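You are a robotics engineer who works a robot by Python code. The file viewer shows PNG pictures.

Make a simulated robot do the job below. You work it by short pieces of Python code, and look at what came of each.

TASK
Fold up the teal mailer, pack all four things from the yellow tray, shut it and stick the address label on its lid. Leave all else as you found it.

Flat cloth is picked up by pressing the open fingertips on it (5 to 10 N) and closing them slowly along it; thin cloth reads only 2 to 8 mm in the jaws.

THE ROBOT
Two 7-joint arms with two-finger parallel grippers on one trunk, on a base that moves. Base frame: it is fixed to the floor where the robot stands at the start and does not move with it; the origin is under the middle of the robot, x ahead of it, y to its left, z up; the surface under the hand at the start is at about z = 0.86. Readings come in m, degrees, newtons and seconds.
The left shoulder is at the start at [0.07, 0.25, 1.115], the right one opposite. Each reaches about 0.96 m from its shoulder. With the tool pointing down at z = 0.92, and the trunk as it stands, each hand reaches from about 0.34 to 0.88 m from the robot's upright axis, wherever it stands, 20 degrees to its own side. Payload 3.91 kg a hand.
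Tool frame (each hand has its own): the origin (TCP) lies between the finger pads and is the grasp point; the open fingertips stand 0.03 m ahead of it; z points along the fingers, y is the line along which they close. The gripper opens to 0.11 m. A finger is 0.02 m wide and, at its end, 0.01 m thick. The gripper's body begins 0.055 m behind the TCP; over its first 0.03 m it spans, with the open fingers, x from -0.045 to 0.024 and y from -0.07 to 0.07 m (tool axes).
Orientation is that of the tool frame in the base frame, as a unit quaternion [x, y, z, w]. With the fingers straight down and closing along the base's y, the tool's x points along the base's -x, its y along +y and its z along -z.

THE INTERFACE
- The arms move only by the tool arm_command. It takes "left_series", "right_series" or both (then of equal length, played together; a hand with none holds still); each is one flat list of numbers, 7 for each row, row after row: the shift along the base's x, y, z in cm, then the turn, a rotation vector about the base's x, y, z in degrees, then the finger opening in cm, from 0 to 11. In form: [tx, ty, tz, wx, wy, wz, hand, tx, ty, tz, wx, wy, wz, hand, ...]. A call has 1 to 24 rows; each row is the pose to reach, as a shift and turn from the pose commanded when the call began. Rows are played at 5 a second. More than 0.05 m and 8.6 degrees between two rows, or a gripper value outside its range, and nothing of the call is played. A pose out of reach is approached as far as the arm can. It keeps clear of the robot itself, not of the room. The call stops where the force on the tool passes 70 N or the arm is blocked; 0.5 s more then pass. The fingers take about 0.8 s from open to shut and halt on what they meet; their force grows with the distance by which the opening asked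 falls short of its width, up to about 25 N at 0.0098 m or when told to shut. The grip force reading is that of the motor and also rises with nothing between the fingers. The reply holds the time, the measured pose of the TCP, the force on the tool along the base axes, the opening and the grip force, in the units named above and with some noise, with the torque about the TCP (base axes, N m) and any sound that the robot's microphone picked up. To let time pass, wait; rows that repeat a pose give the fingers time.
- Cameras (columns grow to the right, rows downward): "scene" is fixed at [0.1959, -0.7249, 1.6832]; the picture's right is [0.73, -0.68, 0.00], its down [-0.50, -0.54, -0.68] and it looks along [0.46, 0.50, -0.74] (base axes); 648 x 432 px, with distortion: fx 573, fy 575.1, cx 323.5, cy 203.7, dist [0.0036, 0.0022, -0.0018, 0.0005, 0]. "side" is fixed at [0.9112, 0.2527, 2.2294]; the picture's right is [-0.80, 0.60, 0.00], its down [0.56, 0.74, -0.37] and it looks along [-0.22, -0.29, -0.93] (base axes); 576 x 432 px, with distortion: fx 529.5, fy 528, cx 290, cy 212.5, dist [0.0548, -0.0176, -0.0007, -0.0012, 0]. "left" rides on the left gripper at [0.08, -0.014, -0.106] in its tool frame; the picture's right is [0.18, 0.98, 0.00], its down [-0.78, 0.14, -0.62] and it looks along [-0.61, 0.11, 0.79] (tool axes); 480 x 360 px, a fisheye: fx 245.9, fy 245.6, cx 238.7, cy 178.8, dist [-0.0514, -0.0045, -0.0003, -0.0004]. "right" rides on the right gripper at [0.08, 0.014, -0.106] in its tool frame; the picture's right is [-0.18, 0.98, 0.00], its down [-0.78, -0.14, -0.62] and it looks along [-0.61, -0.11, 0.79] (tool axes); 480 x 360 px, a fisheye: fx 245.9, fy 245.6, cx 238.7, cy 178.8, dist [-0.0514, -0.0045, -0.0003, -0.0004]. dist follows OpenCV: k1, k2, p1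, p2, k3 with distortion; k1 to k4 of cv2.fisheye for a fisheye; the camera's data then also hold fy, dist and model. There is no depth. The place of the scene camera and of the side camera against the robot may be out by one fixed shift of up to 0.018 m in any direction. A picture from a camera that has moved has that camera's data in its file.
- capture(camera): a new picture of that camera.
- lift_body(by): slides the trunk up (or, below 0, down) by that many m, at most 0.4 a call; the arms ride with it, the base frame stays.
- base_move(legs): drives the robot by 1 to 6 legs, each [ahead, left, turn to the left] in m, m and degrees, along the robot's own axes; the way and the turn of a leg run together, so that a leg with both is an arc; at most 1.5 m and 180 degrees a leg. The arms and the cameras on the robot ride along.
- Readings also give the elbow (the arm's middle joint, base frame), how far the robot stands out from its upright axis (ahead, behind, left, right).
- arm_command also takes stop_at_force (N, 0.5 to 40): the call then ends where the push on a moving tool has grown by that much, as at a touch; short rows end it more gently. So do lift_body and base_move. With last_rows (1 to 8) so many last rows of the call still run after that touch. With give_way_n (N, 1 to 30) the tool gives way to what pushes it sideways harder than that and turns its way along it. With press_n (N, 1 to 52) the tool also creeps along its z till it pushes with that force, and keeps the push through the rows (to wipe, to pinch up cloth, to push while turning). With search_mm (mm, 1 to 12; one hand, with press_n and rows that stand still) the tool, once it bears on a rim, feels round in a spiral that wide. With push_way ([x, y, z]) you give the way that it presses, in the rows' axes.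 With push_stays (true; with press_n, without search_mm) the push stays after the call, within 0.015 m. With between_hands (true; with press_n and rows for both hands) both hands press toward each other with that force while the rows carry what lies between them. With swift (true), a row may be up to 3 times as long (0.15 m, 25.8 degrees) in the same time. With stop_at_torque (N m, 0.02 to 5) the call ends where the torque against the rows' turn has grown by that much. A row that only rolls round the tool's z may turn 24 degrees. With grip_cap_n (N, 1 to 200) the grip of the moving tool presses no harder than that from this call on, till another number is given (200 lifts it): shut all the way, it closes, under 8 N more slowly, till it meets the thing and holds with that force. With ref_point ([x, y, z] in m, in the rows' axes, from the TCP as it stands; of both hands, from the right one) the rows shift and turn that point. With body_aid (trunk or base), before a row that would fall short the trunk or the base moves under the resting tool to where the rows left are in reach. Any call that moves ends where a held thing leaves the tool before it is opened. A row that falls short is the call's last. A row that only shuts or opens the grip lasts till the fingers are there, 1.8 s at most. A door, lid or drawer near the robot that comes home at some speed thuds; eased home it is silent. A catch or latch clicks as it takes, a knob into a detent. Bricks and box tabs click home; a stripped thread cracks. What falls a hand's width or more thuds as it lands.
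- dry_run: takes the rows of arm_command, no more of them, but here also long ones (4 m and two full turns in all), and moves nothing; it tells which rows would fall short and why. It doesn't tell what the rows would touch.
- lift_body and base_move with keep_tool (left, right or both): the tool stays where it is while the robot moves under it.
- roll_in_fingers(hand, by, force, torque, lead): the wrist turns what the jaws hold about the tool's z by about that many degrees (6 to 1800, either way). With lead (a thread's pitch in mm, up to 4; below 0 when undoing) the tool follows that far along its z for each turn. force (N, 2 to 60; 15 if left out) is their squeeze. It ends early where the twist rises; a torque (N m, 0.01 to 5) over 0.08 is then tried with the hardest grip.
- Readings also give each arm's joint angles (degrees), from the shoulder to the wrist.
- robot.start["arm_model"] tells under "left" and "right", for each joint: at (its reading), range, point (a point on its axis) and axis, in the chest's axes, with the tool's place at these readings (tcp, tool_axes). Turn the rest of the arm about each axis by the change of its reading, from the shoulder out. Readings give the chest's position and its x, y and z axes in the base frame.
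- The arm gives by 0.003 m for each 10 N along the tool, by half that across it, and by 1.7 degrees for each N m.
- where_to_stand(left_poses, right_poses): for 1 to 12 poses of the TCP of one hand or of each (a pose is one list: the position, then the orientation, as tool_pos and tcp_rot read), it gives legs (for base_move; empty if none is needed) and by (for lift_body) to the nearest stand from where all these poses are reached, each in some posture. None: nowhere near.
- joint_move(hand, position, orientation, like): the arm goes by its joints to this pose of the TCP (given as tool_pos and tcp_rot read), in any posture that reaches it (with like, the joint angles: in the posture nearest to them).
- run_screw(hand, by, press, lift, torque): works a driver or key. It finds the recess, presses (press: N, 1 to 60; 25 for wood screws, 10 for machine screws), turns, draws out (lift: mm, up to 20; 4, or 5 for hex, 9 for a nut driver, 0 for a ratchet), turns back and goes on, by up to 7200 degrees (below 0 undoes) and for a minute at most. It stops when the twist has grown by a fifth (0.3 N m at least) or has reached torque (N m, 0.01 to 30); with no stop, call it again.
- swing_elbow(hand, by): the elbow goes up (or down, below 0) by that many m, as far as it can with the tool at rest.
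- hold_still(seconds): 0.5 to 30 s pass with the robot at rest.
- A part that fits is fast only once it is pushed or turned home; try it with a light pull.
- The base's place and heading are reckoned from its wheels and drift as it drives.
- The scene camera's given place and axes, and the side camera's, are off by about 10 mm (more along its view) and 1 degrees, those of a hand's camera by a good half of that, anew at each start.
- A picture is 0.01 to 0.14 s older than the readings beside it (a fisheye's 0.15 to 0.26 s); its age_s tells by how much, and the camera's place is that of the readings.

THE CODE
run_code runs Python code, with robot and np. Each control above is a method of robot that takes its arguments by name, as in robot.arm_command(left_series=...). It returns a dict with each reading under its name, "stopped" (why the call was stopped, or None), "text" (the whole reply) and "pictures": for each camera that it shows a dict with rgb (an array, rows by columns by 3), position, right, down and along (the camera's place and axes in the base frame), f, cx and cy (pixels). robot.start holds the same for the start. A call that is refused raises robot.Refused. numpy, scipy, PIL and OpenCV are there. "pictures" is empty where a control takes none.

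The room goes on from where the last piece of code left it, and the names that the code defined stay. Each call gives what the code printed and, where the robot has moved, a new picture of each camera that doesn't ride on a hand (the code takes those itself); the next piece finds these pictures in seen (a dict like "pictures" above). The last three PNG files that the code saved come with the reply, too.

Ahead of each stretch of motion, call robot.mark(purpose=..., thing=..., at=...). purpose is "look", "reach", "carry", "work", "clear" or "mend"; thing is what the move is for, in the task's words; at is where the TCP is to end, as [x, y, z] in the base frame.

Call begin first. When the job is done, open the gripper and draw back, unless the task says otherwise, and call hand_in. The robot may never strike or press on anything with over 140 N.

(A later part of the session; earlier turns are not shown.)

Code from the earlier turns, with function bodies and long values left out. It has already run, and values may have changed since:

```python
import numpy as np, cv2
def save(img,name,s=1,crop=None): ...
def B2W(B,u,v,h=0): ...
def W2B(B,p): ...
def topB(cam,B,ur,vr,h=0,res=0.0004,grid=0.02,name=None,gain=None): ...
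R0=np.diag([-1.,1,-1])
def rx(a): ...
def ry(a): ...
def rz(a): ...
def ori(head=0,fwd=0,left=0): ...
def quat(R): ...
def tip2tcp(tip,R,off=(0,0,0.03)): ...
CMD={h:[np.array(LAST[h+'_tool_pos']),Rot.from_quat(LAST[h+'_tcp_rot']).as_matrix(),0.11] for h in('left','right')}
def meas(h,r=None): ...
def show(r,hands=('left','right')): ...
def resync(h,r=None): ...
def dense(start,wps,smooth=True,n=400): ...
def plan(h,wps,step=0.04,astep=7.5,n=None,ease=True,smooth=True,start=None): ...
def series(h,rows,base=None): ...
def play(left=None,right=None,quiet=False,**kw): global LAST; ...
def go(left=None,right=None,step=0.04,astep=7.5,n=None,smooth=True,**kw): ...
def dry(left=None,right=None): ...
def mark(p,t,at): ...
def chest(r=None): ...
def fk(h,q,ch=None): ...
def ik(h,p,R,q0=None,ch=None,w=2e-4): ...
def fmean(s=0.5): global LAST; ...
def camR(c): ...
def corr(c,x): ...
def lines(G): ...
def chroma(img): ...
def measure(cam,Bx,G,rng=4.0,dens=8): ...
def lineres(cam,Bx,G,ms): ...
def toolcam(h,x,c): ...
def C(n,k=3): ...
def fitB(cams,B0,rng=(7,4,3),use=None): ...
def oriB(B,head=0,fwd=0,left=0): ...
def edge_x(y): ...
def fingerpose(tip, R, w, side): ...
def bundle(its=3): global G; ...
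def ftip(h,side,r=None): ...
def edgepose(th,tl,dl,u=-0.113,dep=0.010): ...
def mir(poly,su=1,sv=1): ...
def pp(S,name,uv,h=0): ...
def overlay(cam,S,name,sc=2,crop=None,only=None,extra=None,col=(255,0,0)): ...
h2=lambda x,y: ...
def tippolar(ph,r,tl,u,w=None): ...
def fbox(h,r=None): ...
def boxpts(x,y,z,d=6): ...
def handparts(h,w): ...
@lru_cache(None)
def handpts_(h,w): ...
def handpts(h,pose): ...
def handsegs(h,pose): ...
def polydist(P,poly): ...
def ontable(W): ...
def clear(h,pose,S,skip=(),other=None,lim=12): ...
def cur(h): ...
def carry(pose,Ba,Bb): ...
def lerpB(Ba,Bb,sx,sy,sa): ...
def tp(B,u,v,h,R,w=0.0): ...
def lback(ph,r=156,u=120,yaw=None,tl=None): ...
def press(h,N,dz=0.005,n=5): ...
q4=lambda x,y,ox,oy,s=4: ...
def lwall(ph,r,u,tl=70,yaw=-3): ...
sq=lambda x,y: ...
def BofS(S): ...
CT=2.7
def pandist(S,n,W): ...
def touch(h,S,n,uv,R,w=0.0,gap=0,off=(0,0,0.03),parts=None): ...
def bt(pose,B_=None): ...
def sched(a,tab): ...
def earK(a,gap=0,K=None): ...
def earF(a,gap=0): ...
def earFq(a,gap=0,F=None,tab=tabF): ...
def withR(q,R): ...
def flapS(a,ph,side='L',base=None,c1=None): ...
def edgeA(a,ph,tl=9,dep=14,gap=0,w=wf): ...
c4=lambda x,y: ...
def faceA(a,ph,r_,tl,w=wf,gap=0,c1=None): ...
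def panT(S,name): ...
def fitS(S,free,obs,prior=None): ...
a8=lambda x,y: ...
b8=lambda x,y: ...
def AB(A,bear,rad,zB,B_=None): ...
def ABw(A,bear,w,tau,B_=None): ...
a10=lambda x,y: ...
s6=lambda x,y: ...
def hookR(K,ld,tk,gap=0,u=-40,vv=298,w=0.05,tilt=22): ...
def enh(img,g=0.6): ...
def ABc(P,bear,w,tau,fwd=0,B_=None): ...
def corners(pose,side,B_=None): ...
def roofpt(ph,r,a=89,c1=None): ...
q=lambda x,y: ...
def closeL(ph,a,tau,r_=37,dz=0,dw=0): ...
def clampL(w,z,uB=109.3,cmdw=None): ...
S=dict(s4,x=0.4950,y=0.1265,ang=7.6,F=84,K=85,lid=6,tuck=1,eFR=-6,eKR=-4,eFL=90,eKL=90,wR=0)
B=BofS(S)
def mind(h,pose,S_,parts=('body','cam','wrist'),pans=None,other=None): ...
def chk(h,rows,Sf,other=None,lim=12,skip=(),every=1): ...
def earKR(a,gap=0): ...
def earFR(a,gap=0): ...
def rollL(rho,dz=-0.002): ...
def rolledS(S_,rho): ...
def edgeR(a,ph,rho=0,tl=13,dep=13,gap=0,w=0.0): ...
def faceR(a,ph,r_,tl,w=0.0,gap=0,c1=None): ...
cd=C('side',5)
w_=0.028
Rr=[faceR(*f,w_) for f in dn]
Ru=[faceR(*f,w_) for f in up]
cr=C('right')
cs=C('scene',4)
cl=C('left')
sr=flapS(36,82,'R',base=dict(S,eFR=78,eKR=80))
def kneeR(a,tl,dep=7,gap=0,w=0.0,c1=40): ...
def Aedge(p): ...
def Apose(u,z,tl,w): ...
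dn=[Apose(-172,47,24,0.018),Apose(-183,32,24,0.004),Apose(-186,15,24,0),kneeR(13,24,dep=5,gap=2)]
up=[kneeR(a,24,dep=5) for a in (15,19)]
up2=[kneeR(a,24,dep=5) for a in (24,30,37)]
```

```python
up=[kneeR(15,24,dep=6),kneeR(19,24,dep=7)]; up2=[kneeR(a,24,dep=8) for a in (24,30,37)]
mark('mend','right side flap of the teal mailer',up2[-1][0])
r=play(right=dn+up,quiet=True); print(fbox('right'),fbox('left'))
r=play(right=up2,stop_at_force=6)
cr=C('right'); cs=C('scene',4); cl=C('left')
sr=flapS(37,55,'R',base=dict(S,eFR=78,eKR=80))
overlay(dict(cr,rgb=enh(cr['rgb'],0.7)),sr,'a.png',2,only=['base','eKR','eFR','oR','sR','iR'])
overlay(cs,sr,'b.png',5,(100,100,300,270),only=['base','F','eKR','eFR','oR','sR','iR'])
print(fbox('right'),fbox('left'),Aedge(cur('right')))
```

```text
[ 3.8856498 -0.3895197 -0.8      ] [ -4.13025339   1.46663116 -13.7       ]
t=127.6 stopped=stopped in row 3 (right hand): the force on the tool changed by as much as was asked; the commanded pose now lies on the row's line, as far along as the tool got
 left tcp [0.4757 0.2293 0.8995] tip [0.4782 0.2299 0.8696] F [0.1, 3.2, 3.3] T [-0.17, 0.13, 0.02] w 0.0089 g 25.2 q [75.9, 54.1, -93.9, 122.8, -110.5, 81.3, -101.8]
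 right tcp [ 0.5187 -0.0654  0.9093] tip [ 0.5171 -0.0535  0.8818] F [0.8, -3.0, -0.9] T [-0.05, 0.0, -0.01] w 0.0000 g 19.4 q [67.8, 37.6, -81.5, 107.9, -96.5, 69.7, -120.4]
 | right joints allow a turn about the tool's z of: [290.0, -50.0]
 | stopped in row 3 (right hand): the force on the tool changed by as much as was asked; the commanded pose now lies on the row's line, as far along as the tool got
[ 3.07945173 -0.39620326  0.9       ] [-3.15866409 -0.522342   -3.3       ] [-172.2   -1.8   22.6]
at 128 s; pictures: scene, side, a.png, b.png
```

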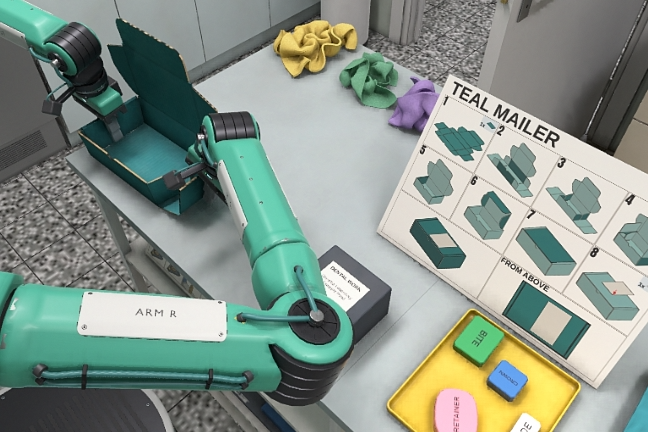

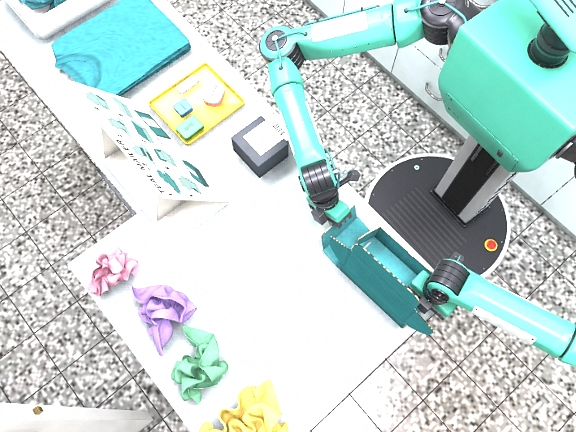

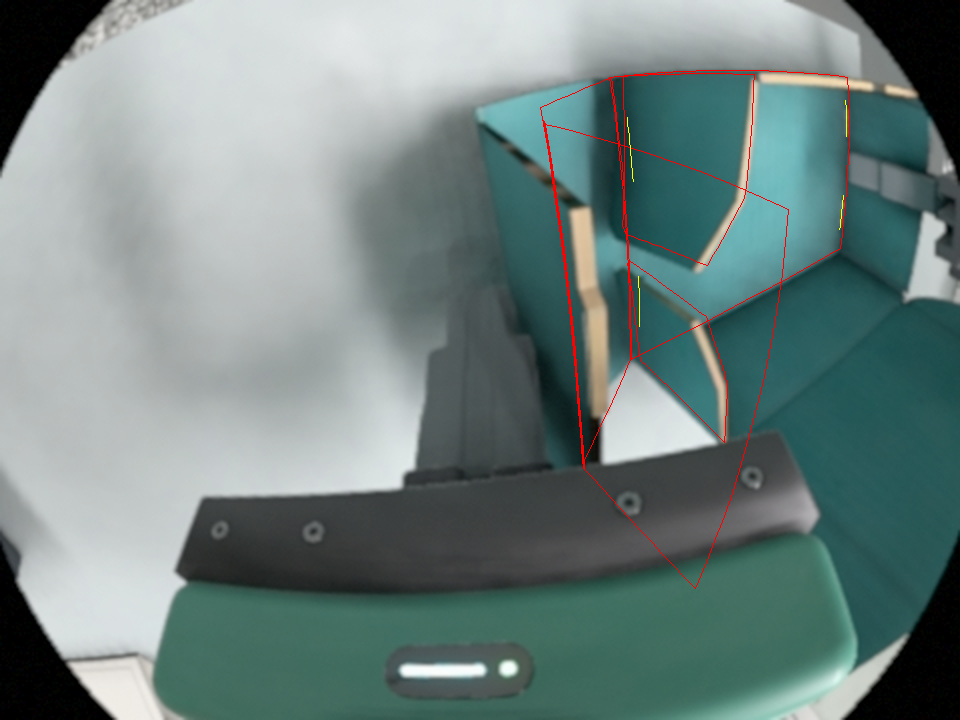

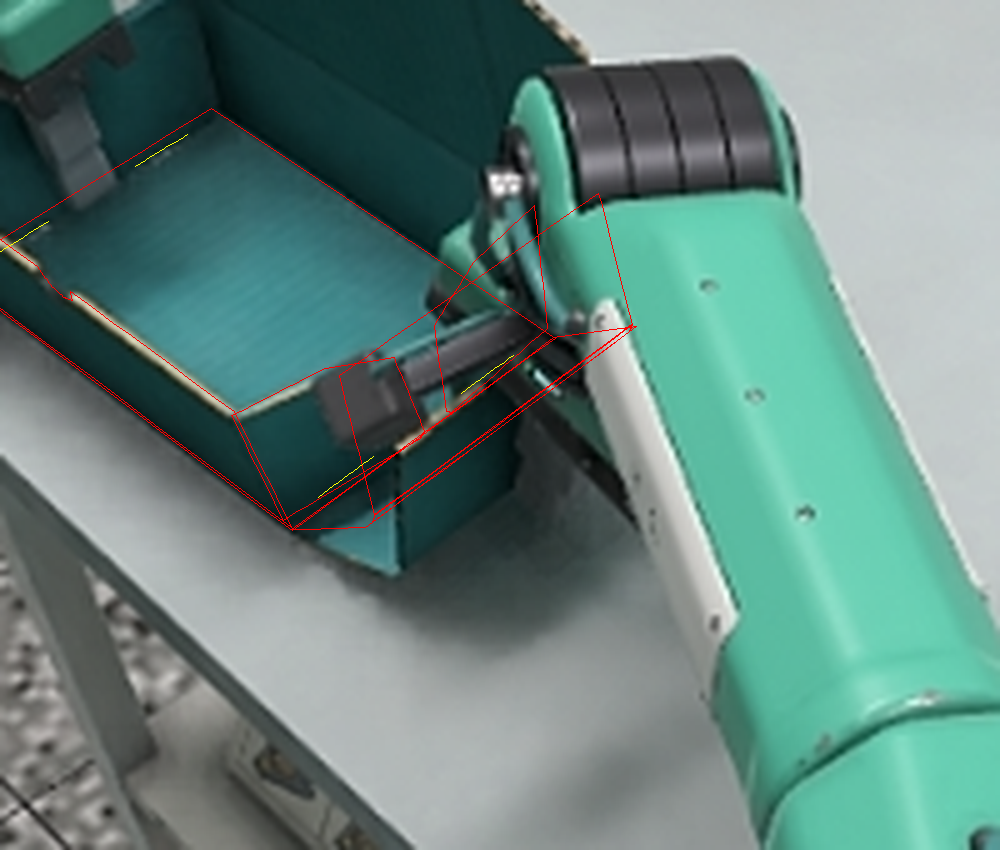

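```python
resync('left'); CMD['left'][0]=CMD['left'][0]-[0,0,0.001]
cr=C('right',8)
sr=flapS(22,61,'R',base=dict(S,eFR=75,eKR=75))
overlay(dict(cr,rgb=enh(cr['rgb'],0.6)),sr,'a.png',8,(280,90,400,210),only=['eKR','eFR','base'])
save(enh(cr['rgb'],0.6),'b.png',8,(280,90,400,210))
save(enh(cr['rgb'],0.45),'c.png',8,(190,120,310,240))
```

```text
at 128 s; pictures: a.png, b.png, c.png
```

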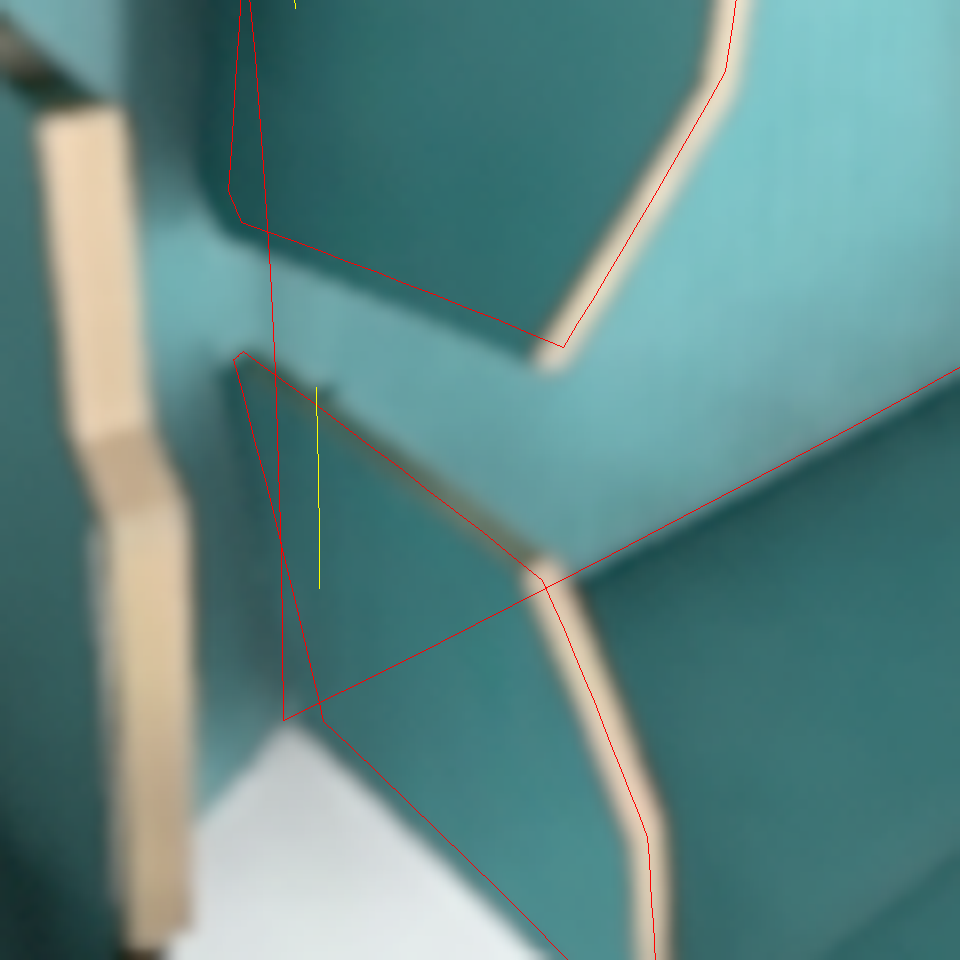

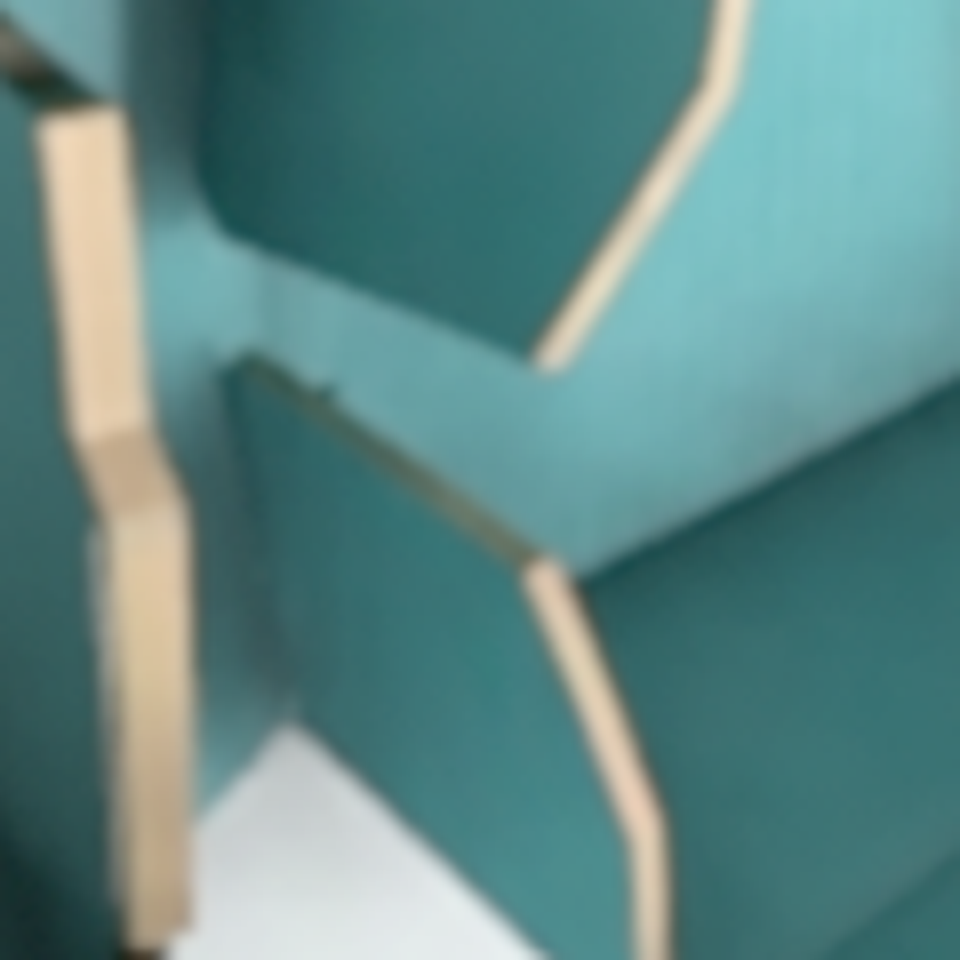

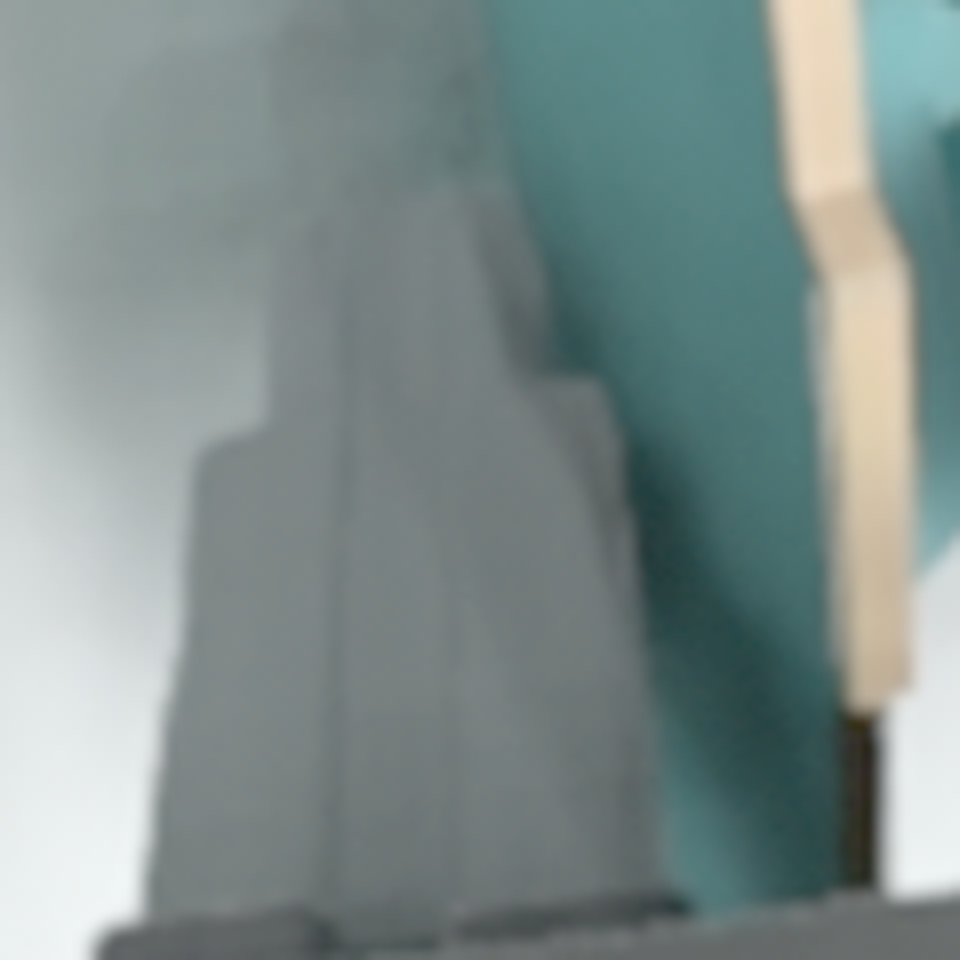

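```python
def oriP(tl,f,B_=None): return rz((B_ or B)['ang'])@rx(tl)@ry(-f)@R0
print(np.abs(oriP(13,0)-oriB(B,0,0,13)).max(),np.abs(oriP(0,20)-oriB(B,0,20,0)).max())
def Kpt(a,c1=30):
    return pp(flapS(a,60,'R',base=S,c1=c1),'sR',(-179.5,0),h=-CT-1.0)[0]
def strad(a,tl,w,f=22,v0=5,dep=7,gap=0):
    R=oriP(tl,f); R1=oriP(tl,0)
    tipB=Kpt(a)+R1[:,2]*dep/1000-R1[:,1]*gap/1000+B['v']*v0/1000
    return (tip2tcp(tipB,R,(0,-w/2000,0.03)),R,w/1000)
def Bedge(p): return (W2B(B,p[0]+p[1]@np.array([0,-p[2]/2,0.03]))*1000).round(1)
def Apose2(u,v,z,tl,f,w):
    R=oriP(tl,f); return (tip2tcp(B2W(B,u/1000,v/1000,z/1000),R,(0,w/2000+0.010,0.03)),R,w/1000)
ks=[(11,13,50),(12,13,50),(17,9,50),(23,4,50),(30,-2,50),(38,-7,45),(46,-3,40)]
for i,k in enumerate(ks):
    p=strad(*k,gap=7.5 if i==0 else 0)
    print(k,(W2B(B,Kpt(k[0]))*1000).round(1),'A',Aedge(p),'B',Bedge(p),clear('right',p,flapS(k[0],55,'R',base=S),other=cur('left'),lim=9),ik('right',p[0],p[1])[0].round(0))
```

```text
0.0 0.0
(11, 13, 50) [-178.9   -0.    12.2] A [-126.2    5.    17.2] B [-184.7    5.     3.7] ['tip+/eFR 4', 'tip+/eKR 6', 'tip+/oR 6', 'fin+/eFR 0', 'fin+/eKR 6', 'tip-/sR 6', 'tip-/iR 3', 'tip-/table 0', 'fin-/iR 0', 'body/iR 1'] [  65.   34.  -85.  118. -131.   74.  -99.]
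(12, 13, 50) [-178.7    0.    13.5] A [-118.6    5.    20.1] B [-177.1    5.     6.6] ['tip+/eFR 0', 'tip+/eKR 0', 'fin+/eFR 0', 'fin+/eKR 4', 'tip-/oR 3', 'tip-/sR 0', 'tip-/iR 0', 'tip-/table 3', 'fin-/sR 5', 'fin-/iR 0', 'body/iR 1'] [  65.   33.  -85.  118. -131.   75.  -99.]
(17, 9, 50) [-177.1   -0.    19.6] A [-116.8    5.    22.1] B [-176.     5.    12.7] ['tip+/eFR 0', 'tip+/eKR 0', 'fin+/eFR 0', 'fin+/eKR 4', 'tip-/oR 3', 'tip-/sR 0', 'tip-/iR 0', 'fin-/sR 5', 'fin-/iR 0', 'body/iR 0'] [  68.   30.  -87.  118. -131.   79.  -98.]
(23, 4, 50) [-174.5    0.    26.8] A [-114.2    5.    24. ] B [-174.1    5.    19.8] ['tip+/eFR 0', 'tip+/eKR 0', 'fin+/eFR 0', 'fin+/eKR 4', 'tip-/oR 3', 'tip-/sR 0', 'tip-/iR 0', 'fin-/sR 5', 'fin-/iR 0', 'body/iR 0'] [  70.   27.  -89.  117. -130.   84.  -97.]
(30, -2, 50) [-170.6   -0.    34.7] A [-110.9    5.    25.6] B [-170.9    5.    27.7] ['tip+/eFR 0', 'tip+/eKR 0', 'fin+/eFR 0', 'fin+/eKR 4', 'tip-/oR 3', 'tip-/sR 0', 'tip-/iR 0', 'fin-/sR 5', 'fin-/iR 0', 'body/iR 0'] [  74.   24.  -92.  115. -129.   89.  -96.]
(38, -7, 45) [-165.    -0.    43.1] A [-111.3    5.    29.5] B [-165.8    5.    36.2] ['tip+/eFR 1', 'tip+/eKR 0', 'fin+/eFR 1', 'fin+/eKR 5', 'tip-/oR 3', 'tip-/sR 0', 'tip-/iR 0', 'fin-/sR 6', 'fin-/iR 0', 'body/iR 2'] [  76.   21.  -94.  114. -128.   93.  -95.]
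(46, -3, 40) [-158.2   -0.    50.7] A [-108.7    5.    41.1] B [-158.6    5.    43.7] ['tip+/eFR 3', 'tip+/eKR 0', 'fin+/eFR 4', 'tip-/oR 2', 'tip-/sR 0', 'tip-/iR 0', 'fin-/sR 6', 'fin-/iR 1', 'body/iR 2'] [  76.   22.  -91.  115. -127.   91.  -95.]
at 128 s; pictures: none, as the robot has not moved
```

```python
F_=14;V0=2.5
def strad(a,tl,w,f=F_,v0=V0,dep=4,gap=0):
    R=oriP(tl,f); R1=oriP(tl,0)
    tipB=Kpt(a)+R1[:,2]*dep/1000-R1[:,1]*gap/1000+B['v']*v0/1000
    return (tip2tcp(tipB,R,(0,-w/2000,0.03)),R,w/1000)
p0=strad(11,13,50,gap=9); print(Aedge(p0),Bedge(p0))
wp=[Apose2(-192,0,30,24,0,0),Apose2(-212,0,68,22,2,12),Apose2(-208,-6,100,19,6,38),Apose2(-165,-12,103,17,11,50),Apose2(-143,-9,72,15,14,50),p0]
resync('right')
rows=plan('right',wp,step=0.025)
chk('right',rows,flapS(12,57,'R',base=S),cur('left'),9)
```

```text
[-128.3    2.5   19.8] [-186.8    2.5    6.3]
0 [-192.   -1.   22.] w0 ['tip+/sR 9', 'tip+/iR 0', 'fin+/iR 0'] [68, 39, -81, 108, -95, 70, -123]  elb [ 0.37 -0.49  1.09]
1 [-211.    0.   35.] w4 ['fin+/iR 4'] [69, 42, -80, 109, -94, 71, -124]  elb [ 0.36 -0.5   1.1 ]
2 [-223.    0.   54.] w10 ['fin+/iR 8'] [70, 43, -79, 110, -94, 72, -123]  elb [ 0.36 -0.51  1.11]
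3 [-232.   -1.   76.] w23 ['tip+/iR 8'] [72, 44, -79, 113, -94, 74, -121]  elb [ 0.36 -0.51  1.13]
4 [-231.   -8.   91.] w41 [] [74, 45, -79, 117, -98, 75, -116]  elb [ 0.36 -0.52  1.13]
5 [-209.  -12.   93.] w47 [] [74, 42, -80, 119, -103, 75, -111]  elb [ 0.37 -0.5   1.13]
6 [-189.  -11.   86.] w50 ['tip-/iR 8'] [74, 39, -81, 120, -108, 76, -106]  elb [ 0.38 -0.49  1.13]
7 [-178.   -9.   66.] w50 ['tip-/iR 3', 'fin-/iR 3'] [73, 37, -83, 119, -113, 75, -104]  elb [ 0.39 -0.48  1.12]
8 [-169.   -6.   45.] w50 ['tip-/iR 1', 'fin-/iR 0'] [71, 35, -85, 118, -116, 75, -103]  elb [ 0.39 -0.46  1.11]
9 [-164.   -1.   23.] w50 ['tip+/eFR 6', 'fin+/eFR 5', 'tip-/sR 7', 'tip-/iR 4', 'fin-/iR 0'] [70, 34, -86, 116, -118, 74, -103]  elb [ 0.39 -0.45  1.1 ]
10 [-162.    2.   12.] w50 ['tip+/eFR 5', 'tip+/eKR 7', 'tip+/oR 9', 'fin+/eFR 3', 'fin+/eKR 7', 'tip-/sR 9', 'tip-/iR 6', 'tip-/table 4', 'fin-/iR 0', 'body/iR 2'] [69, 33, -87, 114, -119, 73, -104]  elb [ 0.39 -0.45  1.09]
at 128 s; pictures: none, as the robot has not moved
```

```python
mark('mend','right ears and side flap of the teal mailer',p0[0])
r=play(right=rows,left=[rollL(-1.0,-0.002),rollL(-1.5,-0.005)])
cr=C('right',6); cs=C('scene',4); cl=C('left')
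sr=flapS(12,58,'R',base=dict(S,eFR=75,eKR=75))
overlay(dict(cr,rgb=enh(cr['rgb'],0.6)),sr,'a.png',2,only=['base','eKR','eFR','oR','sR','iR'])
overlay(dict(cr,rgb=enh(cr['rgb'],0.5)),sr,'b.png',8,(240,100,360,220),only=['eKR','eFR'],extra=handsegs('right',cur('right'))[:24])
overlay(cs,sr,'c.png',5,(100,100,300,270),only=['base','F','eKR','eFR','oR','sR','iR'])
print(fbox('right'),fbox('left'),Aedge(cur('right')),Bedge(cur('right')))
```

```text
!! off left [0.0004 0.0011 0.0049] 0.7
t=130.2 stopped=None
 left tcp [0.4753 0.2293 0.8999] tip [0.4778 0.2301 0.87  ] F [0.5, 1.8, 10.0] T [-0.45, 0.11, -0.01] w 0.0089 g 24.4 q [75.9, 53.7, -93.9, 122.6, -110.6, 81.5, -101.5]
 right tcp [ 0.5121 -0.0399  0.9025] tip [ 0.5184 -0.0321  0.8742] F [-0.5, -1.0, 3.2] T [-0.16, 0.02, -0.04] w 0.0504 g 0.3 q [69.3, 33.0, -86.4, 114.9, -119.2, 73.5, -103.6]
 | left joints allow a turn about the tool's z of: [70.0, -280.0]
 | right joints allow a turn about the tool's z of: [320.0, -90.0]
[ 0.92508735  0.62786416 -3.2       ] [ -1.71805978  -0.73366927 -10.        ] [-126.1    2.    19.2] [-184.9    2.4    5.1]
at 130 s; pictures: scene, side, a.png, b.png, c.png
```

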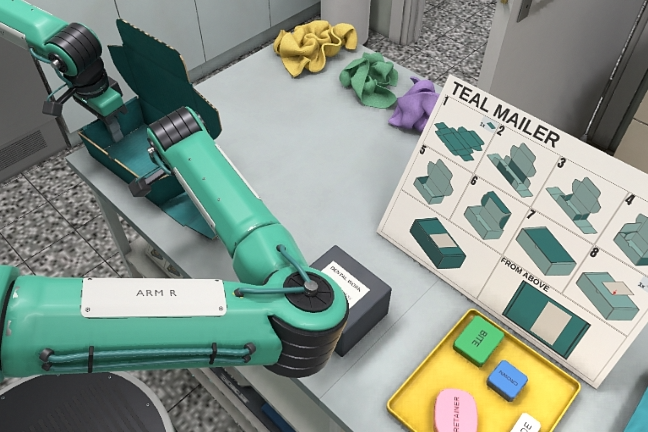

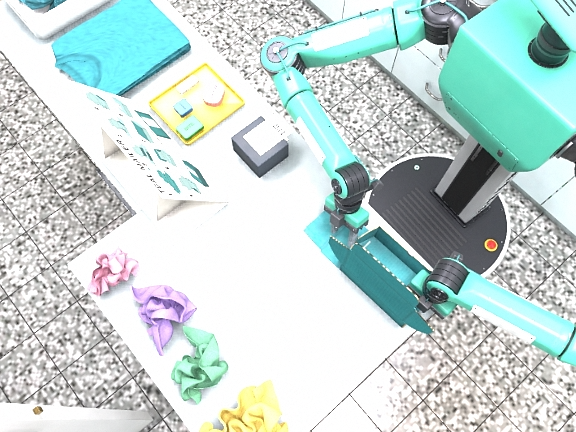

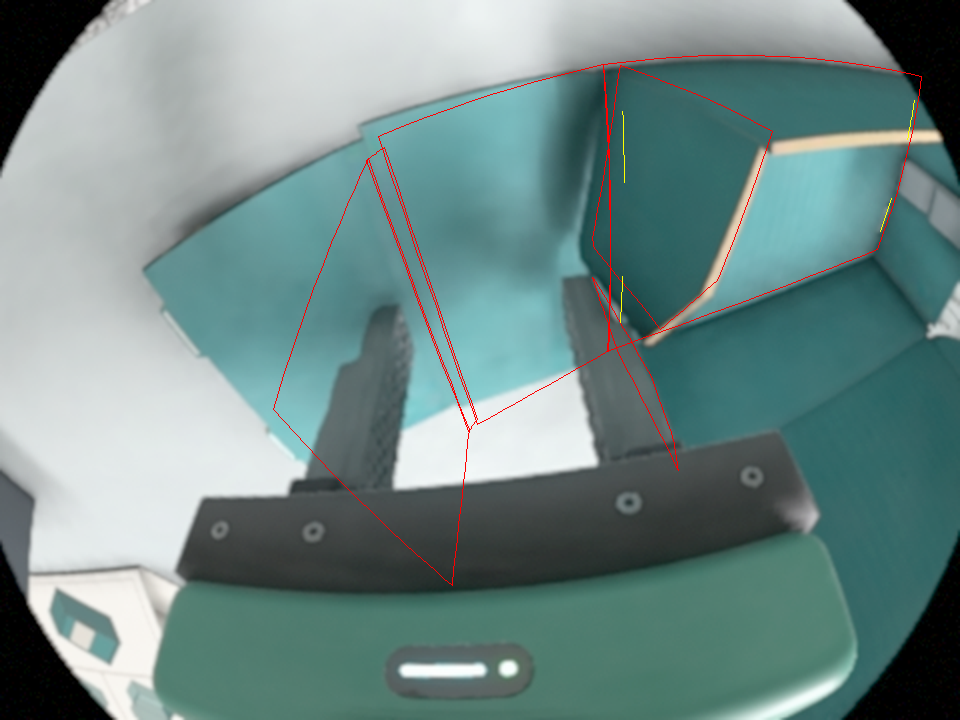

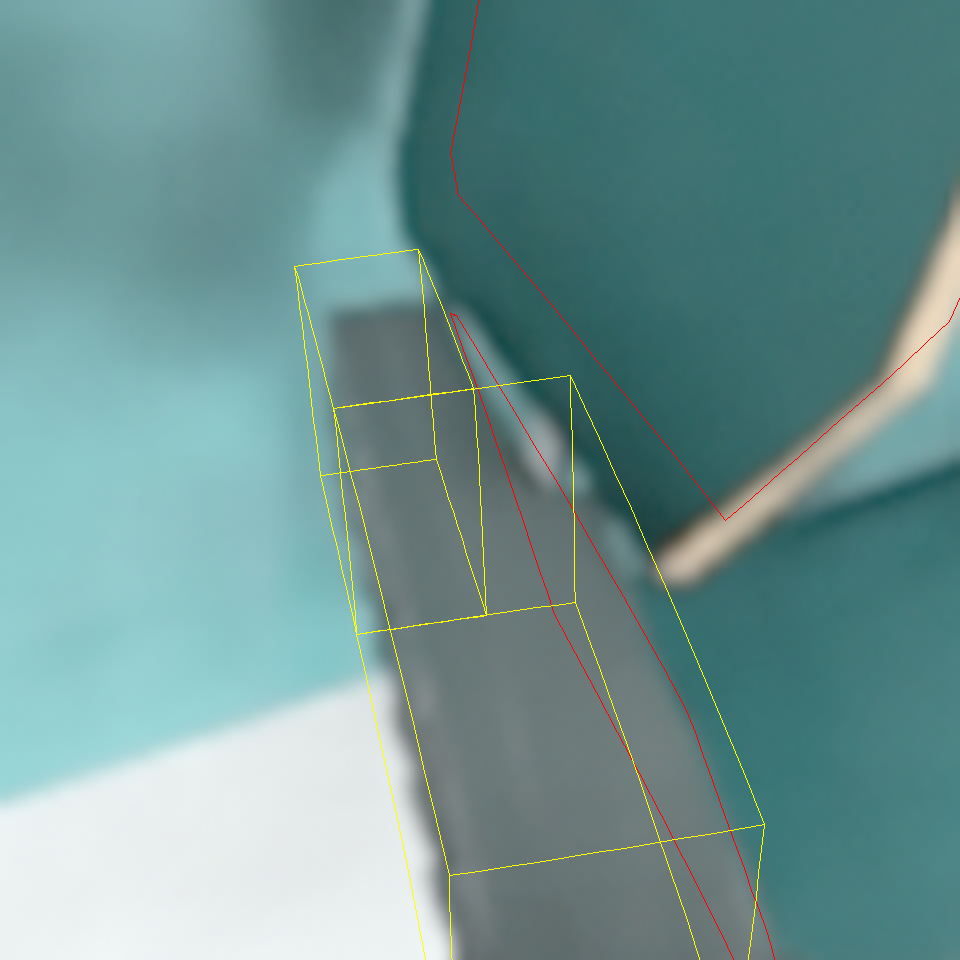

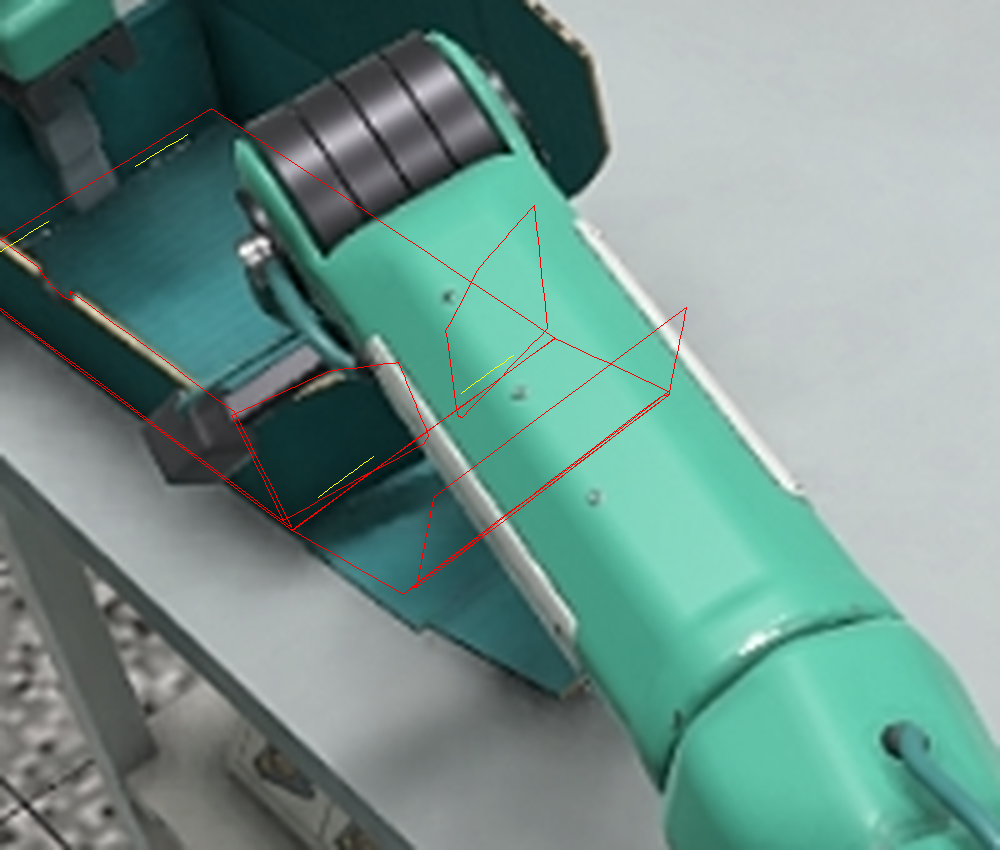

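```python
p1=Apose2(-115,2.5,25,9,14,50)
mark('mend','right ears of the teal mailer',p1[0])
r=play(right=[Apose2(-122,2.5,22,11,14,50),p1])
cr=C('right',6); cs=C('scene',4); cl=C('left',4); cd=C('side',4)
sr=flapS(0,14,'R',base=dict(S,eFR=85,eKR=85))
overlay(dict(cr,rgb=enh(cr['rgb'],0.5)),sr,'a.png',5,(220,20,420,220),only=['eKR','eFR','base'])
overlay(dict(cl,rgb=enh(cl['rgb'],0.55)),sr,'b.png',6,(0,50,110,210),only=['base','eKR','eFR'])
overlay(cd,sr,'c.png',8,(310,200,420,310),only=['eKR','eFR'])
print(fbox('right'),Aedge(cur('right')),Bedge(cur('right')))
```

```text
t=131.2 stopped=None
 left tcp [0.4753 0.2292 0.8999] tip [0.4778 0.23   0.87  ] F [-0.6, 0.9, 9.6] T [-0.37, -0.39, 0.0] w 0.0089 g 25.1 q [75.9, 53.7, -93.9, 122.7, -110.6, 81.5, -101.6]
 right tcp [ 0.5109 -0.0253  0.9126] tip [ 0.5175 -0.0198  0.8839] F [1.1, -1.1, -1.0] T [-0.01, 0.0, -0.02] w 0.0501 g 0.0 q [71.4, 29.1, -87.4, 114.1, -119.4, 78.7, -101.0]
 | right joints allow a turn about the tool's z of: [310.0, -80.0]
[ 1.23581912 -0.94485506  1.        ] [-113.3    2.9   26.2] [-172.7    2.9   16.7]
at 131 s; pictures: scene, side, a.png, b.png, c.png
```

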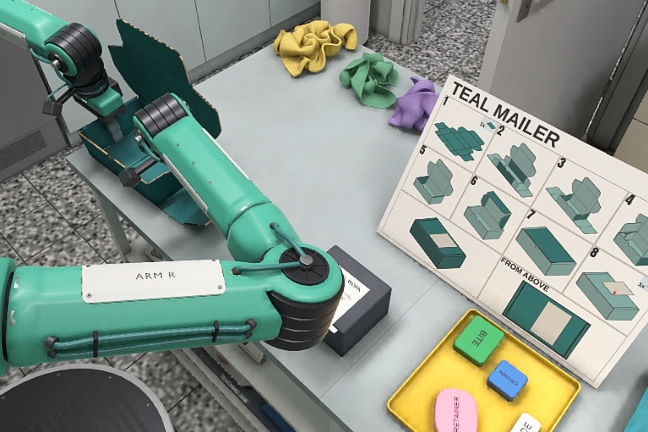

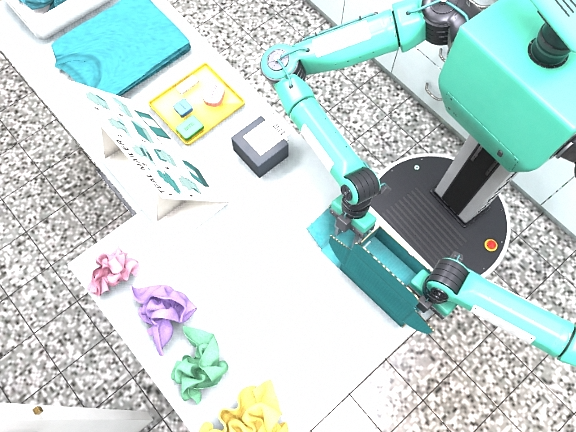

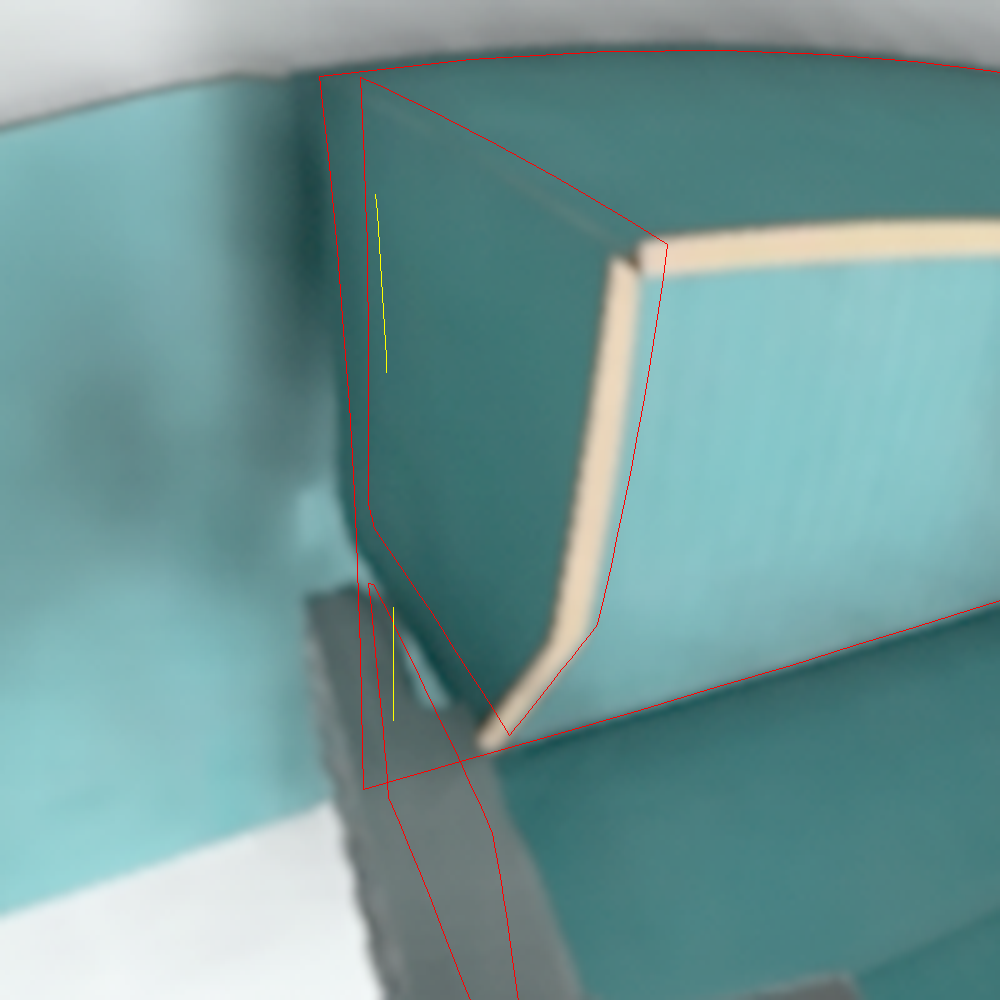

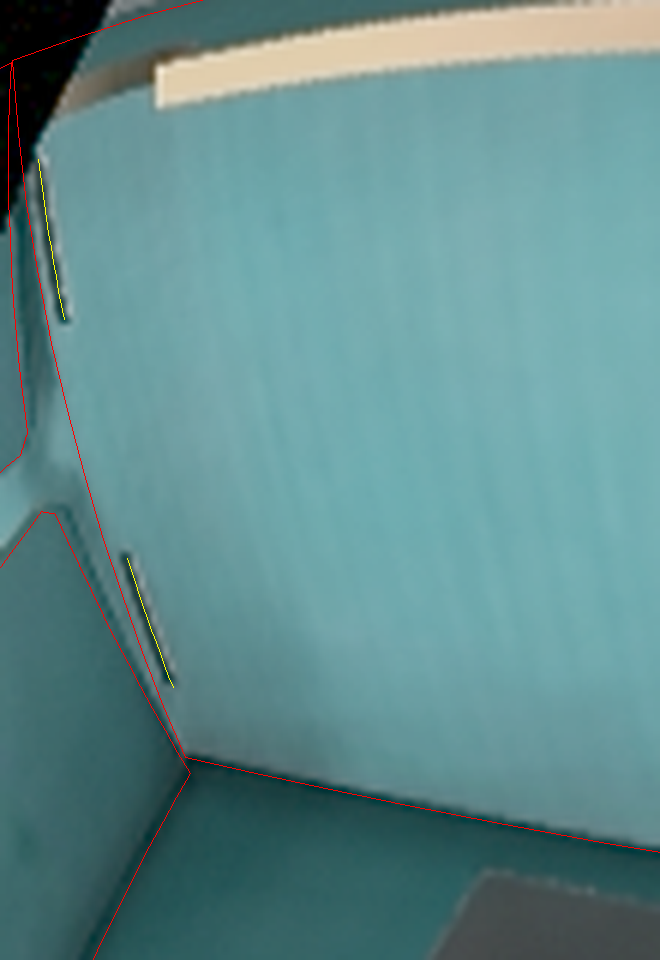

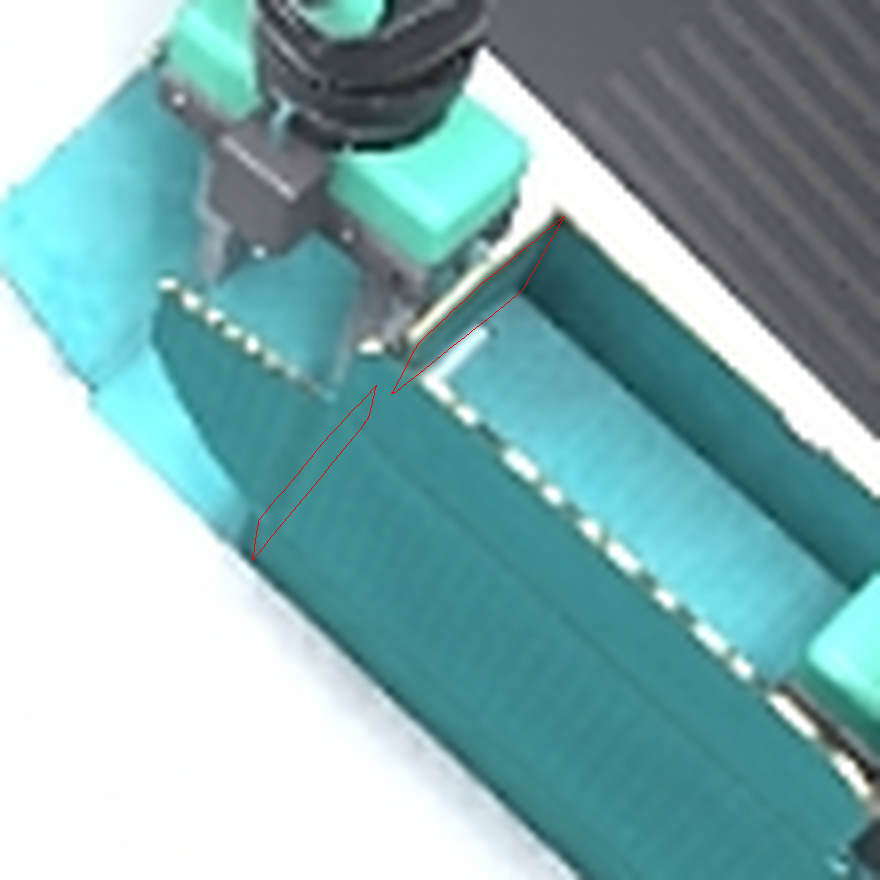

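```python
sr=flapS(3,30,'R',base=dict(S,eFR=85,eKR=85))
overlay(dict(cr,rgb=enh(cr['rgb'],0.7)),sr,'a.png',2,only=['oR','sR','iR','base'])
overlay(cd,sr,'b.png',8,(295,190,405,300),only=['oR','sR','iR'])
overlay(cs,sr,'c.png',7,(130,140,260,250),only=['oR','sR','iR'])
```

```text
at 131 s; pictures: a.png, b.png, c.png
```

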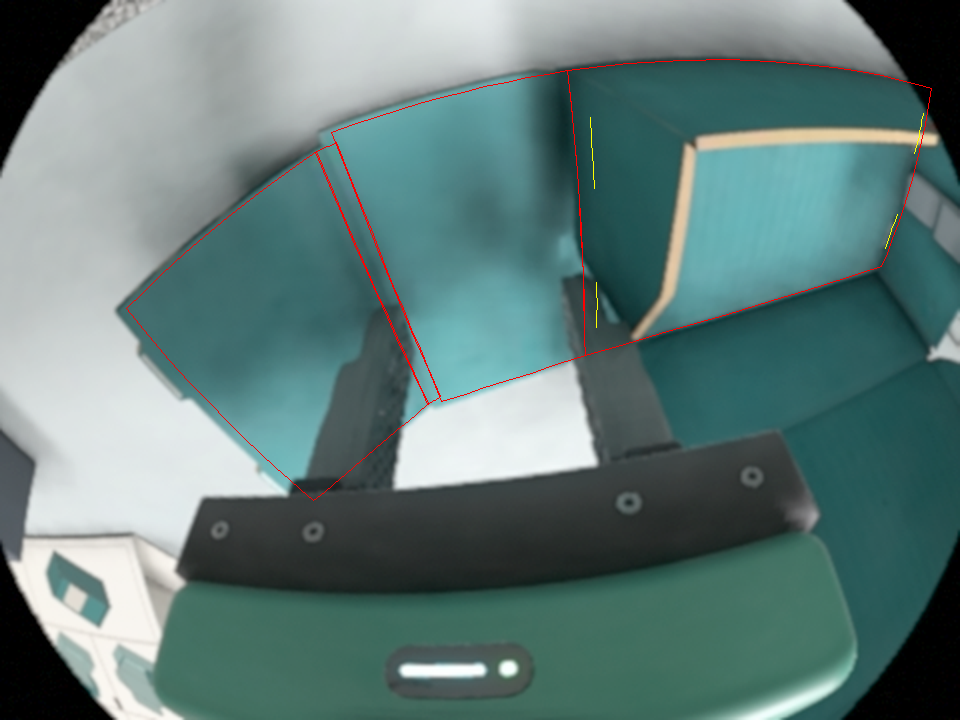

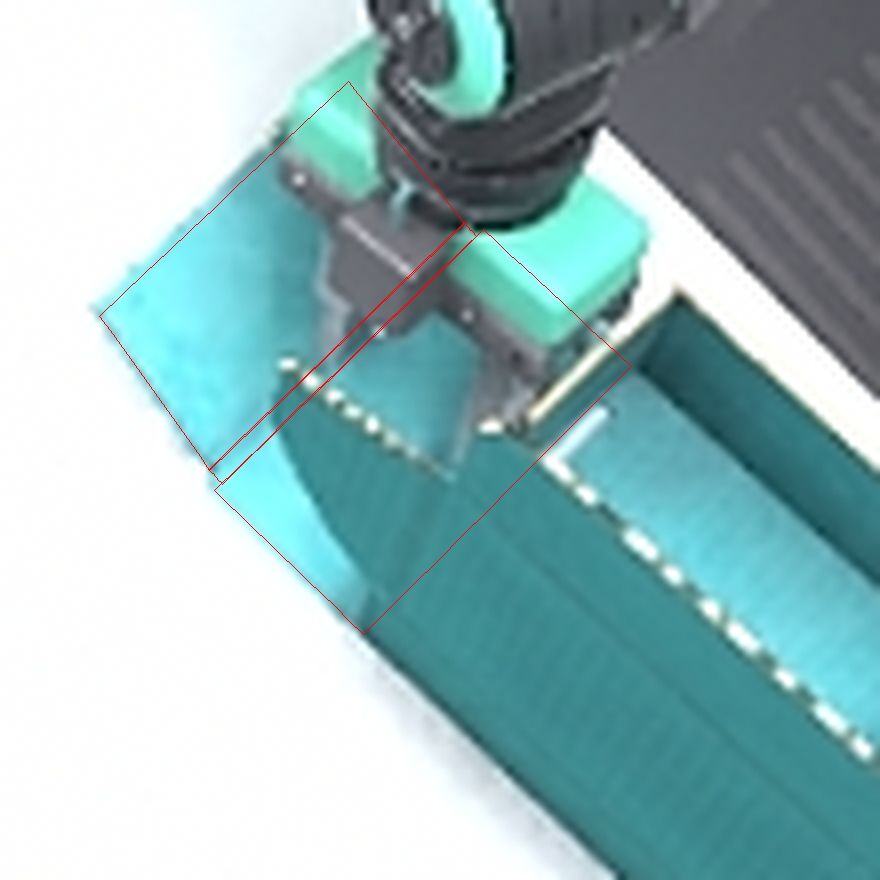

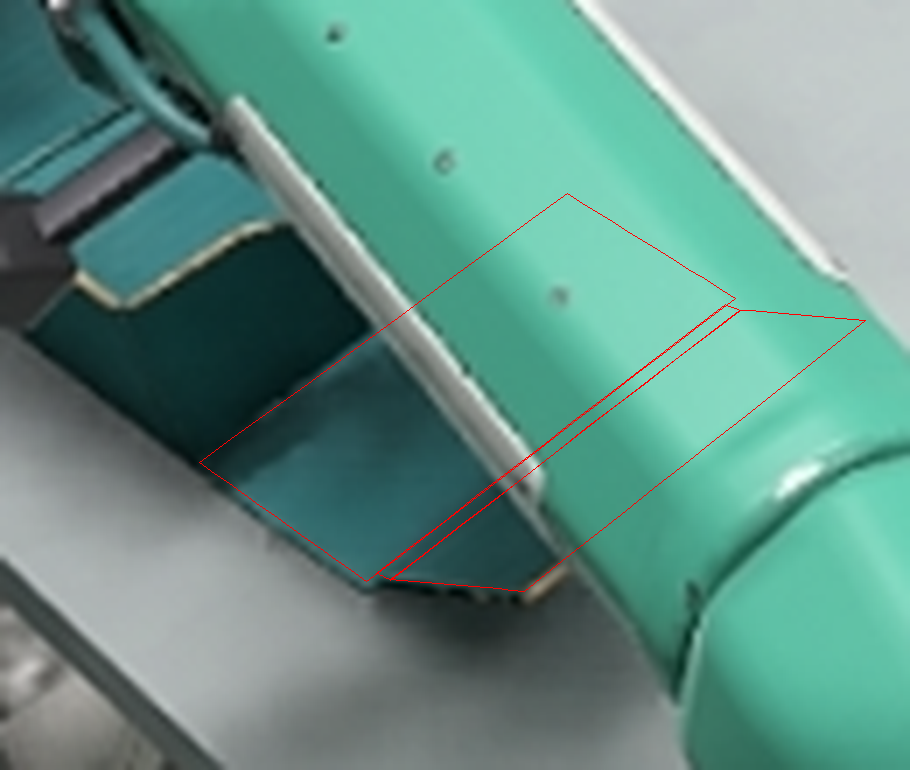

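```python
def Bpose(u,z,tl,w=50,f=14,v=2.5):
    R=oriP(tl,f); return (tip2tcp(B2W(B,u/1000,v/1000,z/1000),R,(0,-w/2000,0.03)),R,w/1000)
resync('right')
wp1=[Bpose(-190,38,9),Bpose(-222,60,9),Bpose(-250,56,10),Bpose(-254,30,12)]
r1=plan('right',wp1,step=0.028)
r2=[Bpose(-241,31,12),Bpose(-228,47,12),Bpose(-210,60,12),Bpose(-198,52,12),Bpose(-191,30,13),Bpose(-187,13,13),Bpose(-185,7.5,13)]
chk('right',r1,flapS(3,33,'R',base=S),cur('left'),9)
for p in r2: print(Aedge(p),Bedge(p))
mark('mend','right side flap of the teal mailer',r2[-1][0])
r=play(right=r1+r2[:3],quiet=True)
cr=C('right',3)
sr=flapS(9,55,'R',base=S)
overlay(dict(cr,rgb=enh(cr['rgb'],0.7)),sr,'a.png',2,only=['oR','sR','iR','base'])
print(fbox('right'),Aedge(cur('right')),Bedge(cur('right')))
```

```text
0 [-155.    3.   31.] w50 ['tip+/eFR 1', 'tip+/eKR 0', 'fin+/eFR 1', 'fin+/eKR 8'] [72, 30, -87, 114, -118, 79, -102]  elb [ 0.41 -0.43  1.1 ]
1 [-172.    2.   48.] w50 [] [74, 33, -85, 116, -116, 80, -103]  elb [ 0.4  -0.45  1.12]
2 [-191.    2.   63.] w50 [] [75, 35, -84, 117, -114, 80, -105]  elb [ 0.4  -0.46  1.12]
3 [-215.    2.   63.] w50 [] [74, 39, -84, 118, -113, 79, -108]  elb [ 0.38 -0.49  1.13]
4 [-229.    3.   47.] w50 [] [72, 42, -84, 118, -113, 75, -110]  elb [ 0.37 -0.5   1.12]
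5 [-230.    3.   35.] w50 [] [71, 42, -84, 117, -114, 74, -110]  elb [ 0.36 -0.5   1.11]
[-182.3    2.5   43.5] [-241.     2.5   31. ]
[-169.3    2.5   59.5] [-228.     2.5   47. ]
[-151.3    2.5   72.5] [-210.     2.5   60. ]
[-139.3    2.5   64.5] [-198.     2.5   52. ]
[-132.5    2.5   43.5] [-191.     2.5   30. ]
[-128.5    2.5   26.5] [-187.     2.5   13. ]
[-126.5    2.5   21. ] [-185.     2.5    7.5]
[ 0.22469439 -0.17179183  0.2       ] [-149.3    3.6   70.7] [-208.1    3.7   57.9]
at 133 s; pictures: scene, side, a.png
```

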